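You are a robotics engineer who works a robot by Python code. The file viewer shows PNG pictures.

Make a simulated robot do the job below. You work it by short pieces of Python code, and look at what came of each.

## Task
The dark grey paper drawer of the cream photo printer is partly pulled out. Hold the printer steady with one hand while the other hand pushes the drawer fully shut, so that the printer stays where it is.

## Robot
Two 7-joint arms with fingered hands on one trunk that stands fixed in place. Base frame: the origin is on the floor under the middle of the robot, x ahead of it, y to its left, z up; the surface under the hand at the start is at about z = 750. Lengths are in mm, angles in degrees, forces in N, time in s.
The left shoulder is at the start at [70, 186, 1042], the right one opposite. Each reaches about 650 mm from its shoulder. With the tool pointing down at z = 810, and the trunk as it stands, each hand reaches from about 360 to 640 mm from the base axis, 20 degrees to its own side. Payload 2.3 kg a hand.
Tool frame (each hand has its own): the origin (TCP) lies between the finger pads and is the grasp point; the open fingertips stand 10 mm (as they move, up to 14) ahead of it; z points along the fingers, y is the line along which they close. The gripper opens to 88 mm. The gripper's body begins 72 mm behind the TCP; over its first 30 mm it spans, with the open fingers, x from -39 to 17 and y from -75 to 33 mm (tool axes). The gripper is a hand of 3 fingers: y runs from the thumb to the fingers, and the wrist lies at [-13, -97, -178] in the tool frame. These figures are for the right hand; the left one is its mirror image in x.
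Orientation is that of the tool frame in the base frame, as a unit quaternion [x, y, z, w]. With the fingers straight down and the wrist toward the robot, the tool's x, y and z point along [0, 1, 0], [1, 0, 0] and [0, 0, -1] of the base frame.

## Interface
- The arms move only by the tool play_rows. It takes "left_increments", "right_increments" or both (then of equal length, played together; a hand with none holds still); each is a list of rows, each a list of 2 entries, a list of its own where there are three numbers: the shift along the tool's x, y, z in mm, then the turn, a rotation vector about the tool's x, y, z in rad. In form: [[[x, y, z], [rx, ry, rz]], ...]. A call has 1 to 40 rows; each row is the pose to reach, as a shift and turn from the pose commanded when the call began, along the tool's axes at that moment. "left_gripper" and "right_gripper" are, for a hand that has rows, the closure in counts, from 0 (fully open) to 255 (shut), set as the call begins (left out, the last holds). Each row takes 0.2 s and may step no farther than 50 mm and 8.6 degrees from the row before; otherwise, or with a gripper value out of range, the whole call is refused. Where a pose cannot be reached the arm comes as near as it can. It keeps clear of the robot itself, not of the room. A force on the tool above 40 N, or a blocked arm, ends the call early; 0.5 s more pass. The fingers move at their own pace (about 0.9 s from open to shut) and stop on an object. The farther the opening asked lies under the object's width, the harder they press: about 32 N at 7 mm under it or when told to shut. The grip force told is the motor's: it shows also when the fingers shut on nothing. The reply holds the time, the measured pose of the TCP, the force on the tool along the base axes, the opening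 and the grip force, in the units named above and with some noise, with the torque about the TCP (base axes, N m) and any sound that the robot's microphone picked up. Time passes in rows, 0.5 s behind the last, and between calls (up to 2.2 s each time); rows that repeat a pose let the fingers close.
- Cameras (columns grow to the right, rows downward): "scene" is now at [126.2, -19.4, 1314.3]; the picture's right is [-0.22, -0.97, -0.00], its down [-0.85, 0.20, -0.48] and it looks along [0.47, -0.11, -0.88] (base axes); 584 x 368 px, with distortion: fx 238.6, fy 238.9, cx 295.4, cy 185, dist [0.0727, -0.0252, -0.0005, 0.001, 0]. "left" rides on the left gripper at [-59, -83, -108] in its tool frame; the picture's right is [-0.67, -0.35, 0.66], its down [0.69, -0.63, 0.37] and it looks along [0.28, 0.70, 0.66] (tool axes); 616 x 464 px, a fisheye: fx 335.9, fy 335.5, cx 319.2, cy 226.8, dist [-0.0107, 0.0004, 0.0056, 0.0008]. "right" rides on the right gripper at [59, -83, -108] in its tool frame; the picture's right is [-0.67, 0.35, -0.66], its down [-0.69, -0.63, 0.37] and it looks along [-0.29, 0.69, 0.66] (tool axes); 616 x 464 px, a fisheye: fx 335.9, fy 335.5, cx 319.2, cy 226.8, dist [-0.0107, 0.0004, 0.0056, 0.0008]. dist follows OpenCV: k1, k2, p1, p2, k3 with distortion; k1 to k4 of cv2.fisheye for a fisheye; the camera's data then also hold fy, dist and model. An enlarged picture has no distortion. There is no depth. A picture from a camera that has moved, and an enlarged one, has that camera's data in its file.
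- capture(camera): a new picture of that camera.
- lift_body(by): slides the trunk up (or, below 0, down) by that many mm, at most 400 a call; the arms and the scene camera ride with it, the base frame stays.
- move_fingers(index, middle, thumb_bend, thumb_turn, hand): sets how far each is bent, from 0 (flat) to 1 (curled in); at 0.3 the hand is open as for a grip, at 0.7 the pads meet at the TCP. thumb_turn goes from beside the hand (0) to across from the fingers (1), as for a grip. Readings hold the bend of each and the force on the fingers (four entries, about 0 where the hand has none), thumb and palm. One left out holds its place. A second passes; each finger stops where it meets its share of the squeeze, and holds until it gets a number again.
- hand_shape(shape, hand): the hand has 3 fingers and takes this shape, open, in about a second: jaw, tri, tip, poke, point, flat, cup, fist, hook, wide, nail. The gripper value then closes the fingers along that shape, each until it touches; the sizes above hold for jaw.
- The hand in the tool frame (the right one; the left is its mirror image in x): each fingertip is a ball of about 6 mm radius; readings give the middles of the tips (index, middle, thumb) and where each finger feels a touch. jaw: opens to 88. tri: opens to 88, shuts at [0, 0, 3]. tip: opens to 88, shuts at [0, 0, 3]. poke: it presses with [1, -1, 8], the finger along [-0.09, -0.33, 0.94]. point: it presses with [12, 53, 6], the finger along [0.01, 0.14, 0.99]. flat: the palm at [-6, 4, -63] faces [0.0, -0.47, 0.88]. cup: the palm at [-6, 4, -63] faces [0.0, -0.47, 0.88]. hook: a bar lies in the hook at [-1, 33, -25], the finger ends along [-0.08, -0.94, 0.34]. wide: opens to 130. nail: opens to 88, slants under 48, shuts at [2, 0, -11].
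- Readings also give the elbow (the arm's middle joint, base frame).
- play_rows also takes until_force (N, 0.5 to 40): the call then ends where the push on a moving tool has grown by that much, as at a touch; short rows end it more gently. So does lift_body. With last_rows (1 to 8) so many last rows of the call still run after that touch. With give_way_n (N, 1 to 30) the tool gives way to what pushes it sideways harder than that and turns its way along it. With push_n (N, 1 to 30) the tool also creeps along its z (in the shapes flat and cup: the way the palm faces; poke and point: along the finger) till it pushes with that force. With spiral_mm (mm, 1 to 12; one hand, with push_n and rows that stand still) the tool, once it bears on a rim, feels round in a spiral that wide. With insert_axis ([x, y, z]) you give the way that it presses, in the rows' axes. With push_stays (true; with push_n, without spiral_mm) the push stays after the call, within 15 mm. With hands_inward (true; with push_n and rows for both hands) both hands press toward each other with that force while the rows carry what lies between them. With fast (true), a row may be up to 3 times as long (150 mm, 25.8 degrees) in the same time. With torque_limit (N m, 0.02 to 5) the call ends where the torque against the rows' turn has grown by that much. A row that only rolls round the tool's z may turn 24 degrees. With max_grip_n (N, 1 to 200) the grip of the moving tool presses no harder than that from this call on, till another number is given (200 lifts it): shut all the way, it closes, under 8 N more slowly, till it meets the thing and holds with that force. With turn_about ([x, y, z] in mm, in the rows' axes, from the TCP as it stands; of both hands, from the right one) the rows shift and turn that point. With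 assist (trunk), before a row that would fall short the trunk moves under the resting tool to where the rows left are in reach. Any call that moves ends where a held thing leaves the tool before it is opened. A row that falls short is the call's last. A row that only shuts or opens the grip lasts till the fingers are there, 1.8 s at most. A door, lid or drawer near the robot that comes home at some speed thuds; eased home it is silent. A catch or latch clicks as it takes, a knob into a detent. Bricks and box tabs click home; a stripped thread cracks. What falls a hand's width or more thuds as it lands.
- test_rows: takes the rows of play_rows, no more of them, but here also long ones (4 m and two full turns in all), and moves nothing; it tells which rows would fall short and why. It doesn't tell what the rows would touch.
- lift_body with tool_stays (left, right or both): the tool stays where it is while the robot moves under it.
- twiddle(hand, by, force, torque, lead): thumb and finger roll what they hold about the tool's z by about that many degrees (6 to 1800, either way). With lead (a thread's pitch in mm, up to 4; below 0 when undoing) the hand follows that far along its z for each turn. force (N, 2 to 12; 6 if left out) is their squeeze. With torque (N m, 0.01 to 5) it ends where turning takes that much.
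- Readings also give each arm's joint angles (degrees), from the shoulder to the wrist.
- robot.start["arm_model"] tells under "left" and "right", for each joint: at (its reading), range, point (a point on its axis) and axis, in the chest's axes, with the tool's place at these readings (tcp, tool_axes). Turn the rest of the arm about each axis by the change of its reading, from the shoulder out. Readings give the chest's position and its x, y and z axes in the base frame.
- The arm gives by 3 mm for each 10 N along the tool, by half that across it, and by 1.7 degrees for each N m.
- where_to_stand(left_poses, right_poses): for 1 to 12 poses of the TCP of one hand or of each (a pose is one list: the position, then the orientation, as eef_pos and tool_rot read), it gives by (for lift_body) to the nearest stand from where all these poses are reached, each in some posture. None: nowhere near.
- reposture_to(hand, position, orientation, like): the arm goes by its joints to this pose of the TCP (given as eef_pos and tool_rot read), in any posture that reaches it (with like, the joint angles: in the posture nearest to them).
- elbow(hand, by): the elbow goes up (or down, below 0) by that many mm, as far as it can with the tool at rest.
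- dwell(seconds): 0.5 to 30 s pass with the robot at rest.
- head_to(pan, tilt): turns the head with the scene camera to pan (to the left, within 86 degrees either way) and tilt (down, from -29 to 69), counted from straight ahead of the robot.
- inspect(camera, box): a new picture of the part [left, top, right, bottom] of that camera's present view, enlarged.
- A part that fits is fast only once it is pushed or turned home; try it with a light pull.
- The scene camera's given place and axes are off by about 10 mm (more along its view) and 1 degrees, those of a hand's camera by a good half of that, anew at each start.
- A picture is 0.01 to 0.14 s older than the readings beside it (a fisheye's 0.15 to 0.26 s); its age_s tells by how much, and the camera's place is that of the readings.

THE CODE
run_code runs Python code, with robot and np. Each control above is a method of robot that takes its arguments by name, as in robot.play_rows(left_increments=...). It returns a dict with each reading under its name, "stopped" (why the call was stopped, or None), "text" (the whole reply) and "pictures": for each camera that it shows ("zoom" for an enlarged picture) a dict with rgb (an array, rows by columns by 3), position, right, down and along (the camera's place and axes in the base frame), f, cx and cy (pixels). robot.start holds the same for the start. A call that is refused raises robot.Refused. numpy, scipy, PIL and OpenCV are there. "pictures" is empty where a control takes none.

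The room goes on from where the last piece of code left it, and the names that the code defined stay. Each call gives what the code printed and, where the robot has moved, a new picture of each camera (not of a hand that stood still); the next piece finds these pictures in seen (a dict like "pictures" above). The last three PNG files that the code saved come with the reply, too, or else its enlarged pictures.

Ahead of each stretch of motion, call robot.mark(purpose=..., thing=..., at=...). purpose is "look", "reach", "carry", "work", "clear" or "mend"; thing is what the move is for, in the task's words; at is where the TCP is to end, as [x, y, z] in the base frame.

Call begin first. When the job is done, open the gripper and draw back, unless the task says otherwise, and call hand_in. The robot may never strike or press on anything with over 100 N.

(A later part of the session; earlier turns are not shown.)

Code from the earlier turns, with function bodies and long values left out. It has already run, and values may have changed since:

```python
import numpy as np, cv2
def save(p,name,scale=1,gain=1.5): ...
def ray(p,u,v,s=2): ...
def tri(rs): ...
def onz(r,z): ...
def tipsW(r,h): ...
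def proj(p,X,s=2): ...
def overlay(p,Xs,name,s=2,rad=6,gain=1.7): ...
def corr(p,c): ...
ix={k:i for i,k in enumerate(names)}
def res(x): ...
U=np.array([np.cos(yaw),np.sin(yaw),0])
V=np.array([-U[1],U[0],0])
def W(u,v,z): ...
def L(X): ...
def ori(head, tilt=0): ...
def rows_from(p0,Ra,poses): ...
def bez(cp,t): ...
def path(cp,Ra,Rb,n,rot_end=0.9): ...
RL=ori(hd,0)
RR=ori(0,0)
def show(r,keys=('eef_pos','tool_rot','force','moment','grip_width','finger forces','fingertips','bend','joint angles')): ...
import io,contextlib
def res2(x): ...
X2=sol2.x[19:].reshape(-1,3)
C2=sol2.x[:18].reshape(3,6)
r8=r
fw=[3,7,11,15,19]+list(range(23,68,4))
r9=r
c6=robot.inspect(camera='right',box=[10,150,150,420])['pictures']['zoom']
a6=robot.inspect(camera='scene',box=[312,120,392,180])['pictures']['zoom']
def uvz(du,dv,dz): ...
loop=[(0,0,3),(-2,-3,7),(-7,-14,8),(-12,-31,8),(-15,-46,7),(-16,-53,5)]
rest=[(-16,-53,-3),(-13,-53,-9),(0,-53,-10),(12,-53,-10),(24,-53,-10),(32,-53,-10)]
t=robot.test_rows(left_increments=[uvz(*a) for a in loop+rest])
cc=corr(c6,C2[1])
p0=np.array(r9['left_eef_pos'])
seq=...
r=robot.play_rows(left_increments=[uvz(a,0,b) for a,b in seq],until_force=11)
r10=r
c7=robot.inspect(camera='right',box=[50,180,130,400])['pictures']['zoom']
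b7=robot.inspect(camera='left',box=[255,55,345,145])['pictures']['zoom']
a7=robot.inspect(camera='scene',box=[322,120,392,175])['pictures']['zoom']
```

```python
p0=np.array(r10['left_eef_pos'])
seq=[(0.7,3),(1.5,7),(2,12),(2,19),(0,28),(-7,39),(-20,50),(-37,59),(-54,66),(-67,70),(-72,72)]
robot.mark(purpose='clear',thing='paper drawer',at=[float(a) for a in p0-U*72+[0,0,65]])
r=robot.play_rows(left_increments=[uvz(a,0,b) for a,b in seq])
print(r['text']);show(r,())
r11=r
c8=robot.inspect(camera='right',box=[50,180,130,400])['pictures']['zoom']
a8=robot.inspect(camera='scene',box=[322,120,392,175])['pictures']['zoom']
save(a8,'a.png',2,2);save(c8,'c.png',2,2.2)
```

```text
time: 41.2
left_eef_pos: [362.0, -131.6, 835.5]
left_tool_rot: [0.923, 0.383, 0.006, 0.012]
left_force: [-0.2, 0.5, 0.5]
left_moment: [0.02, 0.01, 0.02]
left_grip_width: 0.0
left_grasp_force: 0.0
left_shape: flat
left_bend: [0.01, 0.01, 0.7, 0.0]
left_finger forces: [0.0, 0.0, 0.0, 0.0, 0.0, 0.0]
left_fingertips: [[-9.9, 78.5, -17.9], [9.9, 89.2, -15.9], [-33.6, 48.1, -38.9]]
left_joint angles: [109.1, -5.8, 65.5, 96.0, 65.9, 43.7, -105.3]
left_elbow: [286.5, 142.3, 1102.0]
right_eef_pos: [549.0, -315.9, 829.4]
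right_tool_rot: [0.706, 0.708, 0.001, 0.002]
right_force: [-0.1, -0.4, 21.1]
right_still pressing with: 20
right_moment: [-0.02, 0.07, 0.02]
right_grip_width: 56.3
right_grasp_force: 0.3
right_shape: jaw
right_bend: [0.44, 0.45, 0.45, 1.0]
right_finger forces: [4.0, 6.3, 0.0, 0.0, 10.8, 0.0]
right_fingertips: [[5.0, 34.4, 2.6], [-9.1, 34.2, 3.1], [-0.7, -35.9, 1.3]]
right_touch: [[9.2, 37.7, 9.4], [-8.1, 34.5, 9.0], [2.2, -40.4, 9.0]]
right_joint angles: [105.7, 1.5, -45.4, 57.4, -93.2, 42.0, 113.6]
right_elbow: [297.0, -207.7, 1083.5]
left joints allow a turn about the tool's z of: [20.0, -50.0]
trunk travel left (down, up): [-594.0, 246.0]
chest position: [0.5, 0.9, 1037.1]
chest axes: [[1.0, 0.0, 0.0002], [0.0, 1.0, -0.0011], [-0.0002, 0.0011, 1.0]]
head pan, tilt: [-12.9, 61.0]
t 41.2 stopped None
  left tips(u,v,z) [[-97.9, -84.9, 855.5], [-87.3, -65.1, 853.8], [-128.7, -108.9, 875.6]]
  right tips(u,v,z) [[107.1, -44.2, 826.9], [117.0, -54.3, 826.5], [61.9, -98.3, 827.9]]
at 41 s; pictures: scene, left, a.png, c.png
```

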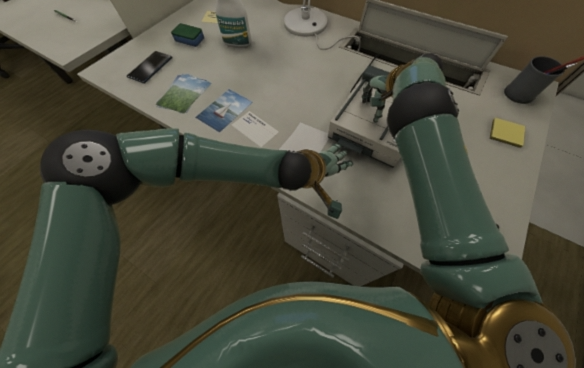

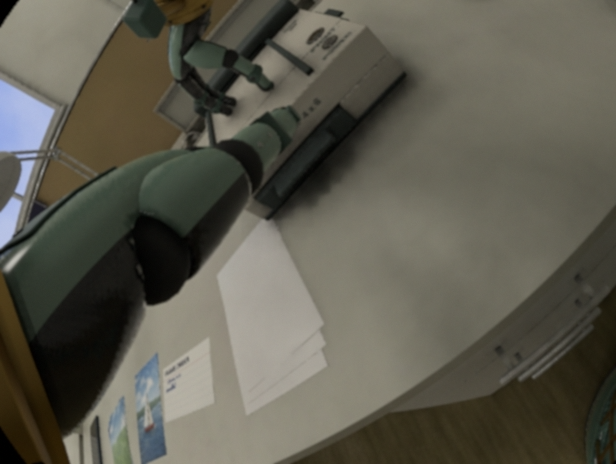

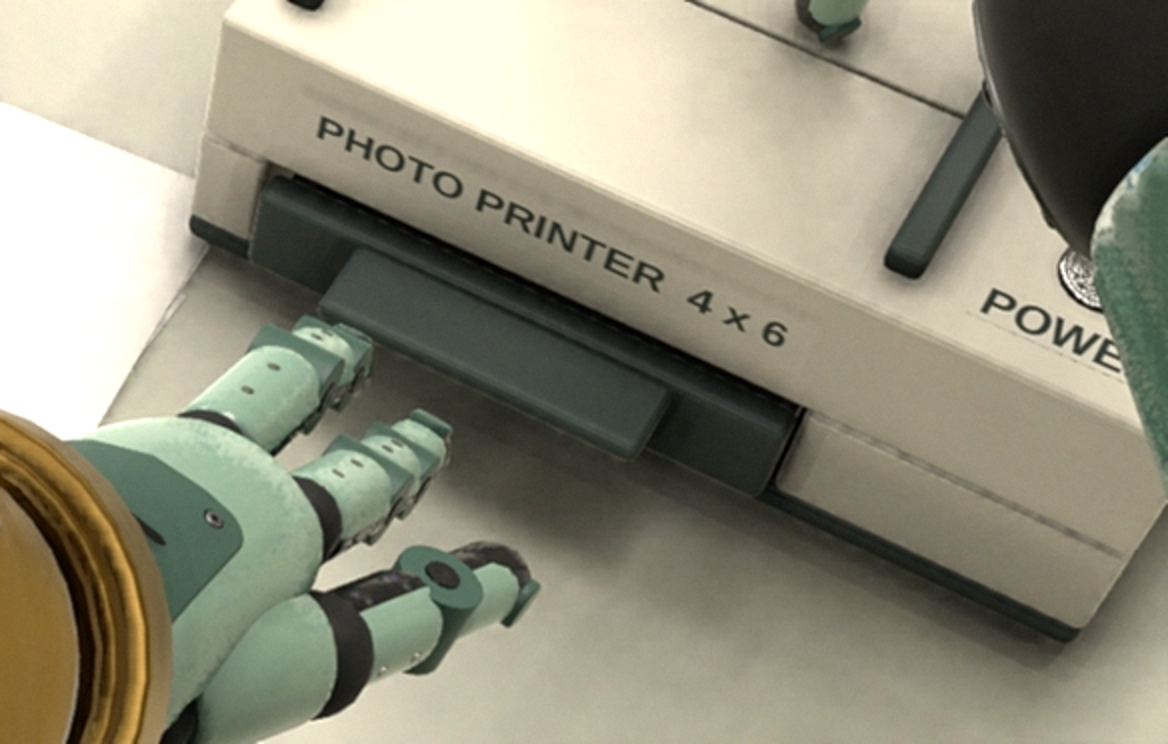

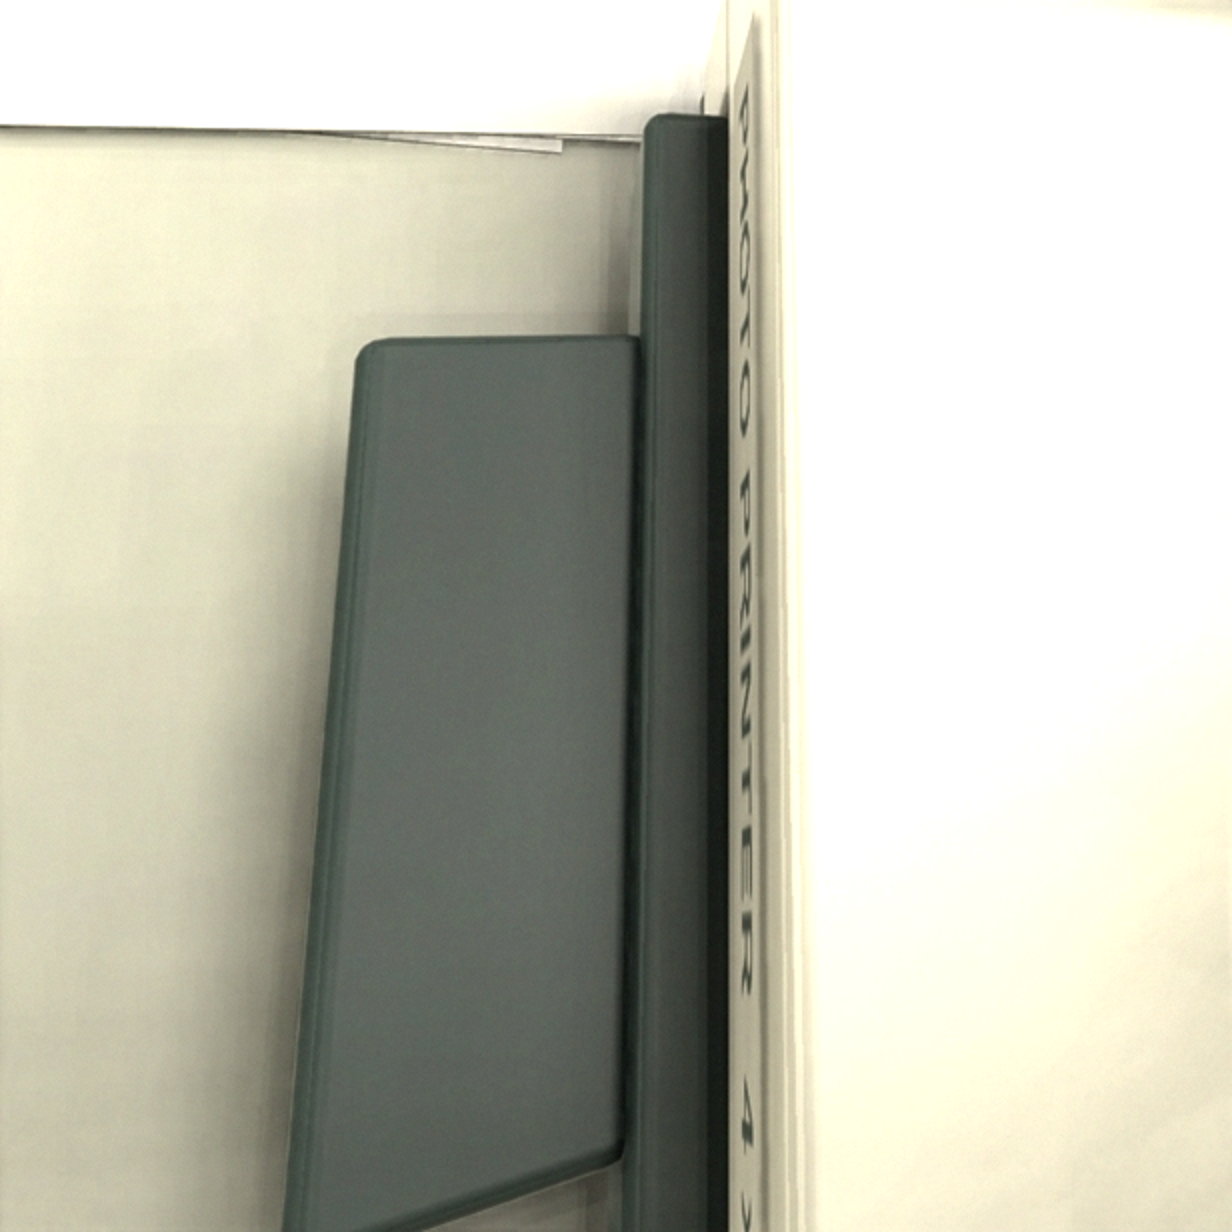

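```python
endR=np.array([400,-365,930.])
robot.mark(purpose='clear',thing='photo printer',at=[float(a) for a in endR])
r=robot.play_rows(right_increments=[[[0,0,-float(d)],[0,0,0]] for d in (4,11,21,32,40)])
show(r,('eef_pos','force'));print([l for l in r['text'].split('\n') if 'heard' in l])
if not r['stopped'] and r['right_eef_pos'][2]>850:
    pr=np.array(r['right_eef_pos'])
    rp=path([pr,pr+[-15,-5,50],endR],RR,RR,9)
    r=robot.play_rows(right_increments=rows_from(pr,RR,rp),right_gripper=0)
    print(r['text'])
r12=r
f1=robot.inspect(camera='scene',box=[315,60,440,185])['pictures']['zoom']
f2=robot.inspect(camera='right',box=[40,60,380,330])['pictures']['zoom']
f3=robot.inspect(camera='left',box=[220,0,420,250])['pictures']['zoom']
pp=[X2[ix[k]] for k in ['topFL','topFR','botFR','railL_front','railR_front','usb','seamL','seamR','power','print','paper']]
with contextlib.redirect_stdout(io.StringIO()):
    overlay(corr(f1,C2[0]),pp,'a.png',rad=1.5);overlay(corr(f2,C2[1]),pp,'b.png',rad=1.5);overlay(corr(f3,C2[2]),pp,'c.png',rad=1.5,gain=2.2)
```

```text
t 42.7 stopped None
  left eef_pos [361.8, -132.1, 836.6]
  left force [0.4, -0.3, 0.8]
  left tips(u,v,z) [[-97.7, -85.5, 856.4], [-87.0, -65.6, 854.7], [-128.4, -109.3, 876.6]]
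  right eef_pos [551.0, -319.0, 860.1]
  right force [-0.6, -0.2, 0.4]
  right tips(u,v,z) [[110.8, -45.1, 857.4], [121.7, -53.8, 856.9], [64.0, -99.7, 858.2]]
[]
time: 44.9
left_eef_pos: [361.5, -131.7, 836.5]
left_tool_rot: [0.924, 0.383, 0.005, 0.011]
left_force: [-0.4, 0.2, 0.0]
left_moment: [-0.02, 0.02, 0.0]
left_grip_width: 0.0
left_grasp_force: 0.0
left_shape: flat
left_bend: [0.01, 0.01, 0.7, 0.0]
left_finger forces: [0.1, 0.0, 0.0, 0.0, 0.0, 0.1]
left_fingertips: [[-9.9, 78.5, -17.9], [9.9, 89.2, -15.9], [-33.6, 48.1, -38.9]]
left_joint angles: [109.4, -5.5, 65.6, 97.2, 65.0, 44.1, -104.1]
left_elbow: [284.1, 141.5, 1102.2]
right_eef_pos: [397.7, -363.3, 929.2]
right_tool_rot: [0.707, 0.707, 0.001, -0.002]
right_force: [0.8, -0.1, -0.6]
right_moment: [-0.03, -0.01, 0.01]
right_grip_width: 87.8
right_grasp_force: 0.0
right_shape: jaw
right_bend: [0.3, 0.3, 0.33, 0.98]
right_finger forces: [0.1, 0.0, 0.0, 0.1, 0.1, 0.1]
right_fingertips: [[5.1, 49.0, 2.2], [-7.8, 48.2, 3.2], [0.3, -49.8, 1.1]]
right_joint angles: [140.7, -1.6, -56.4, 105.8, -95.6, 54.8, 81.6]
right_elbow: [224.9, -199.4, 1206.1]
right joints allow a turn about the tool's z of: [30.0, -90.0]
trunk travel left (down, up): [-594.0, 246.0]
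chest position: [4.0, -0.9, 1036.4]
chest axes: [[1.0, 0.0, -0.0048], [0.0, 1.0, 0.0024], [0.0048, -0.0024, 1.0]]
head pan, tilt: [-12.9, 61.0]
at 45 s; pictures: scene, right, a.png, b.png, c.png
```

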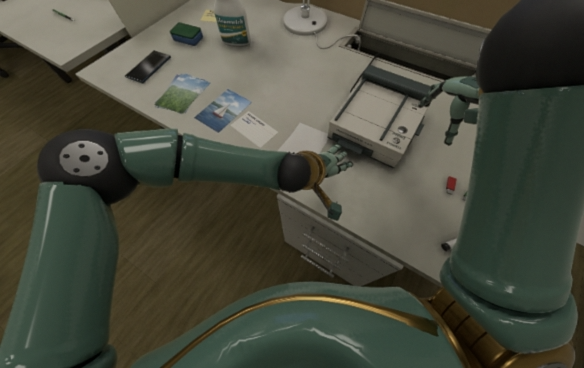

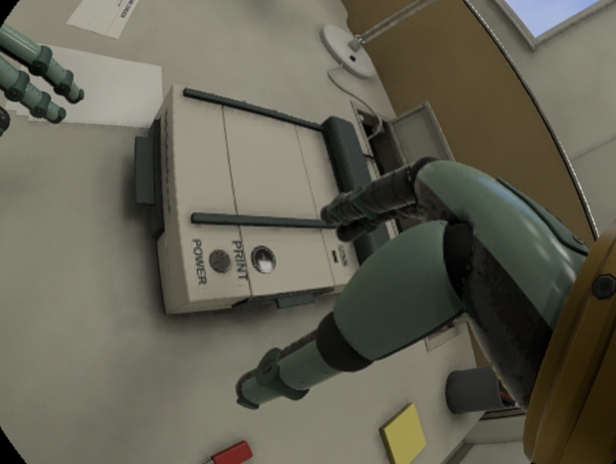

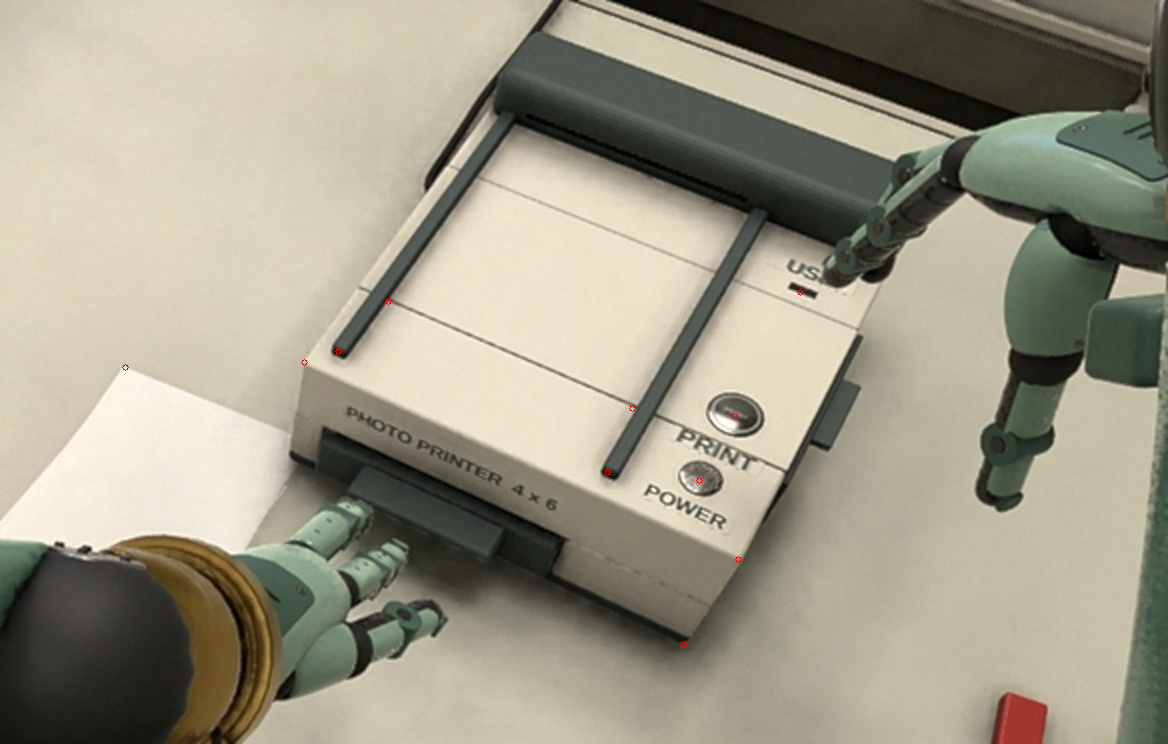

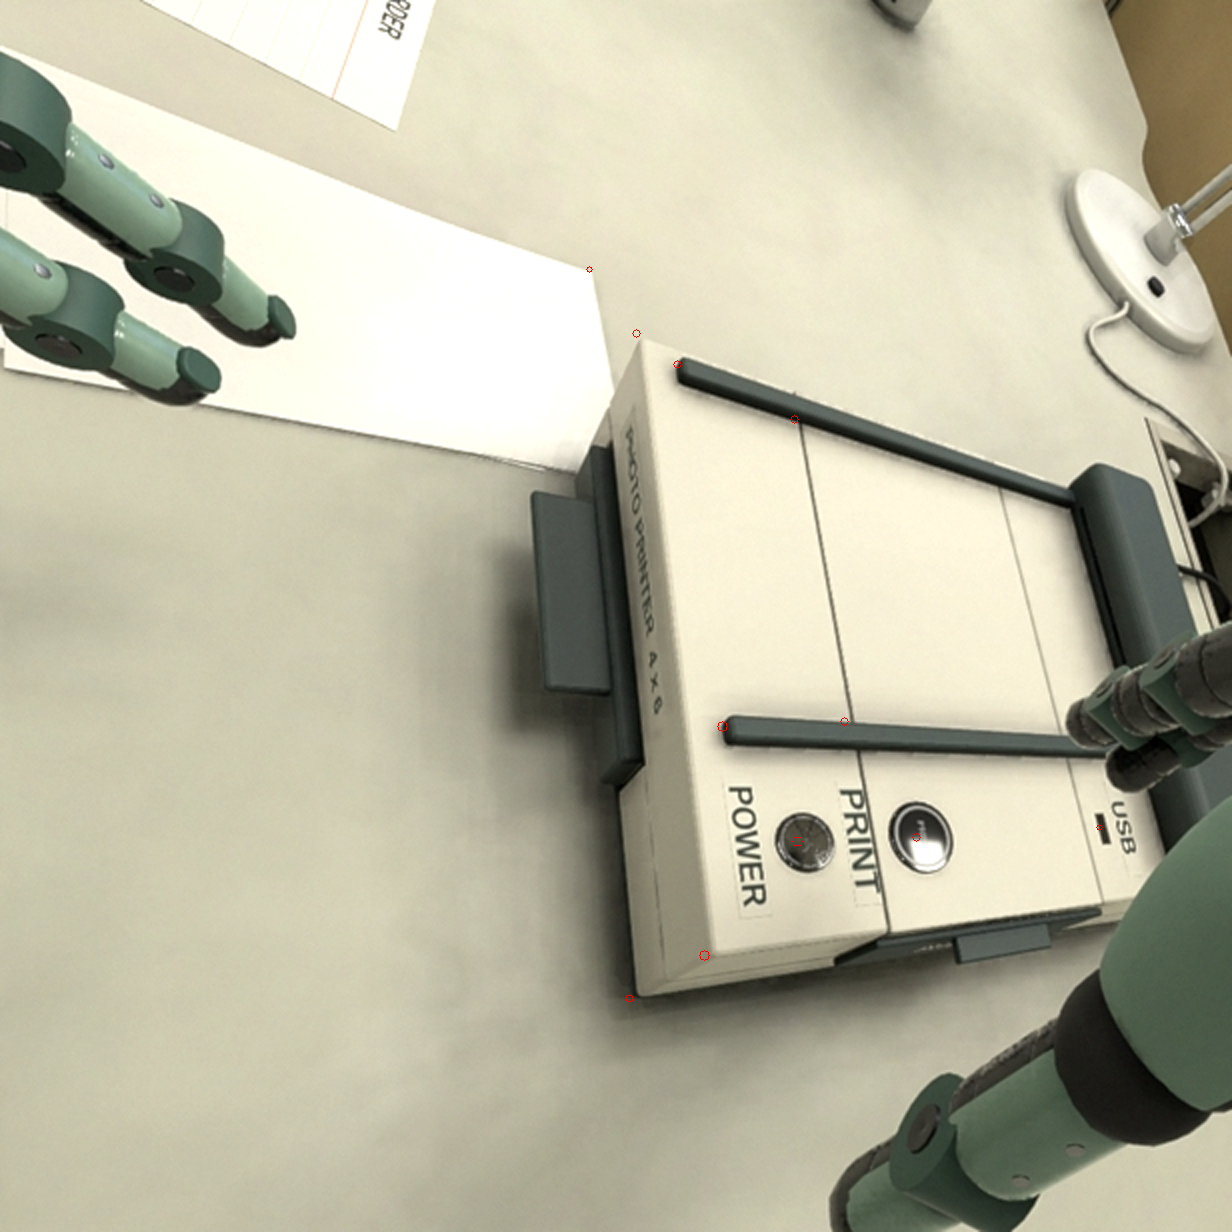

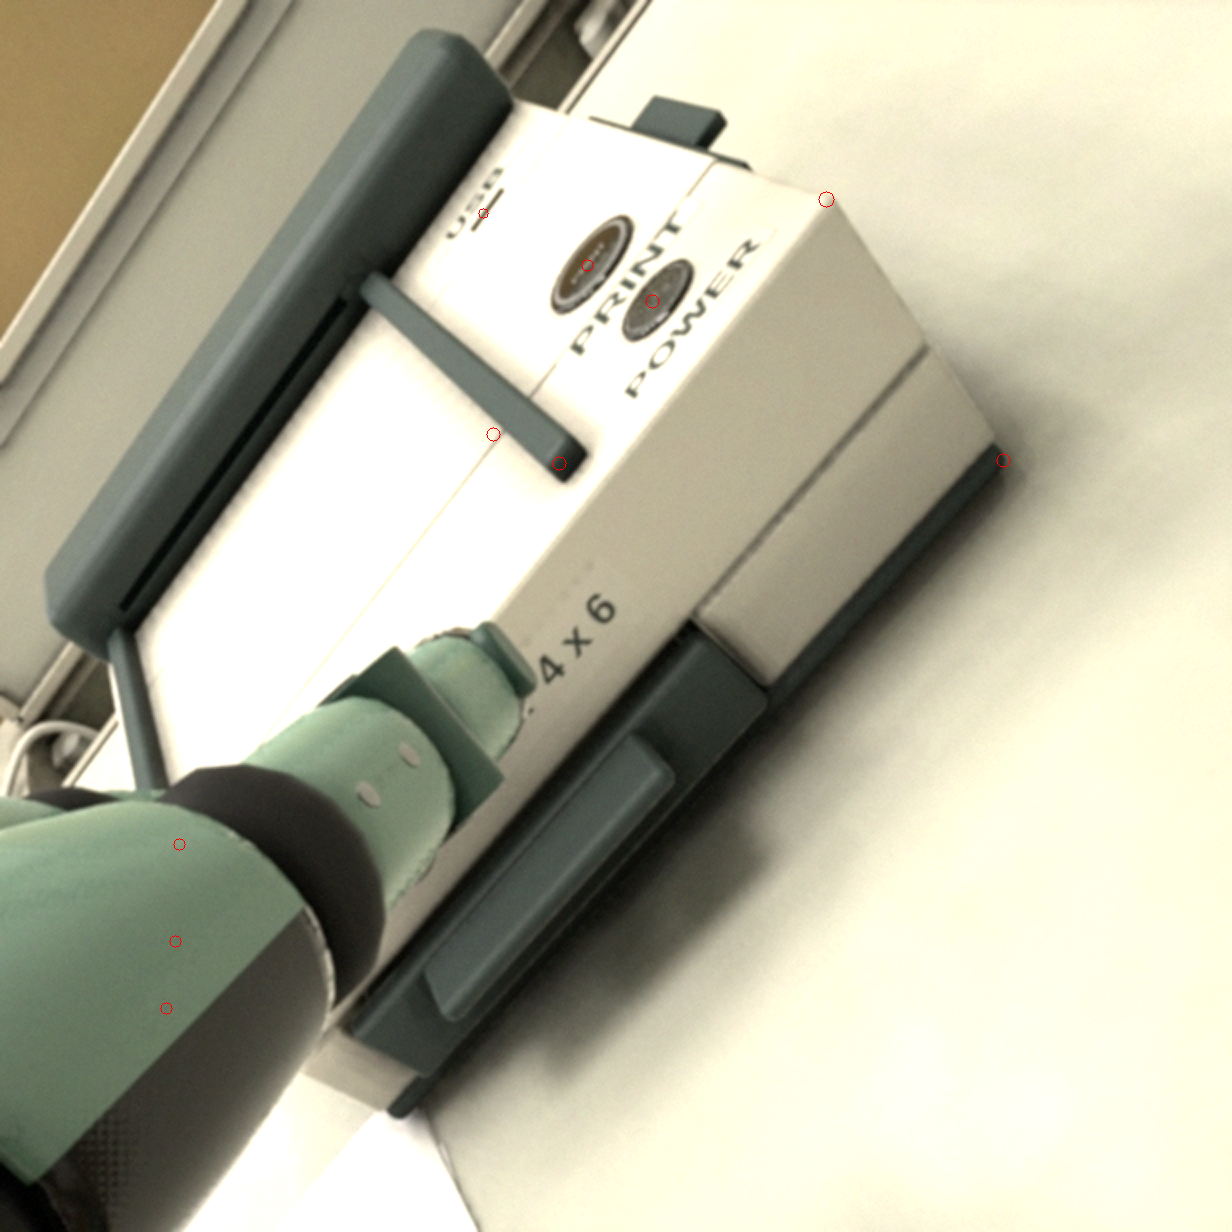

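Request:
hand_in()

```text
Handed in.
```

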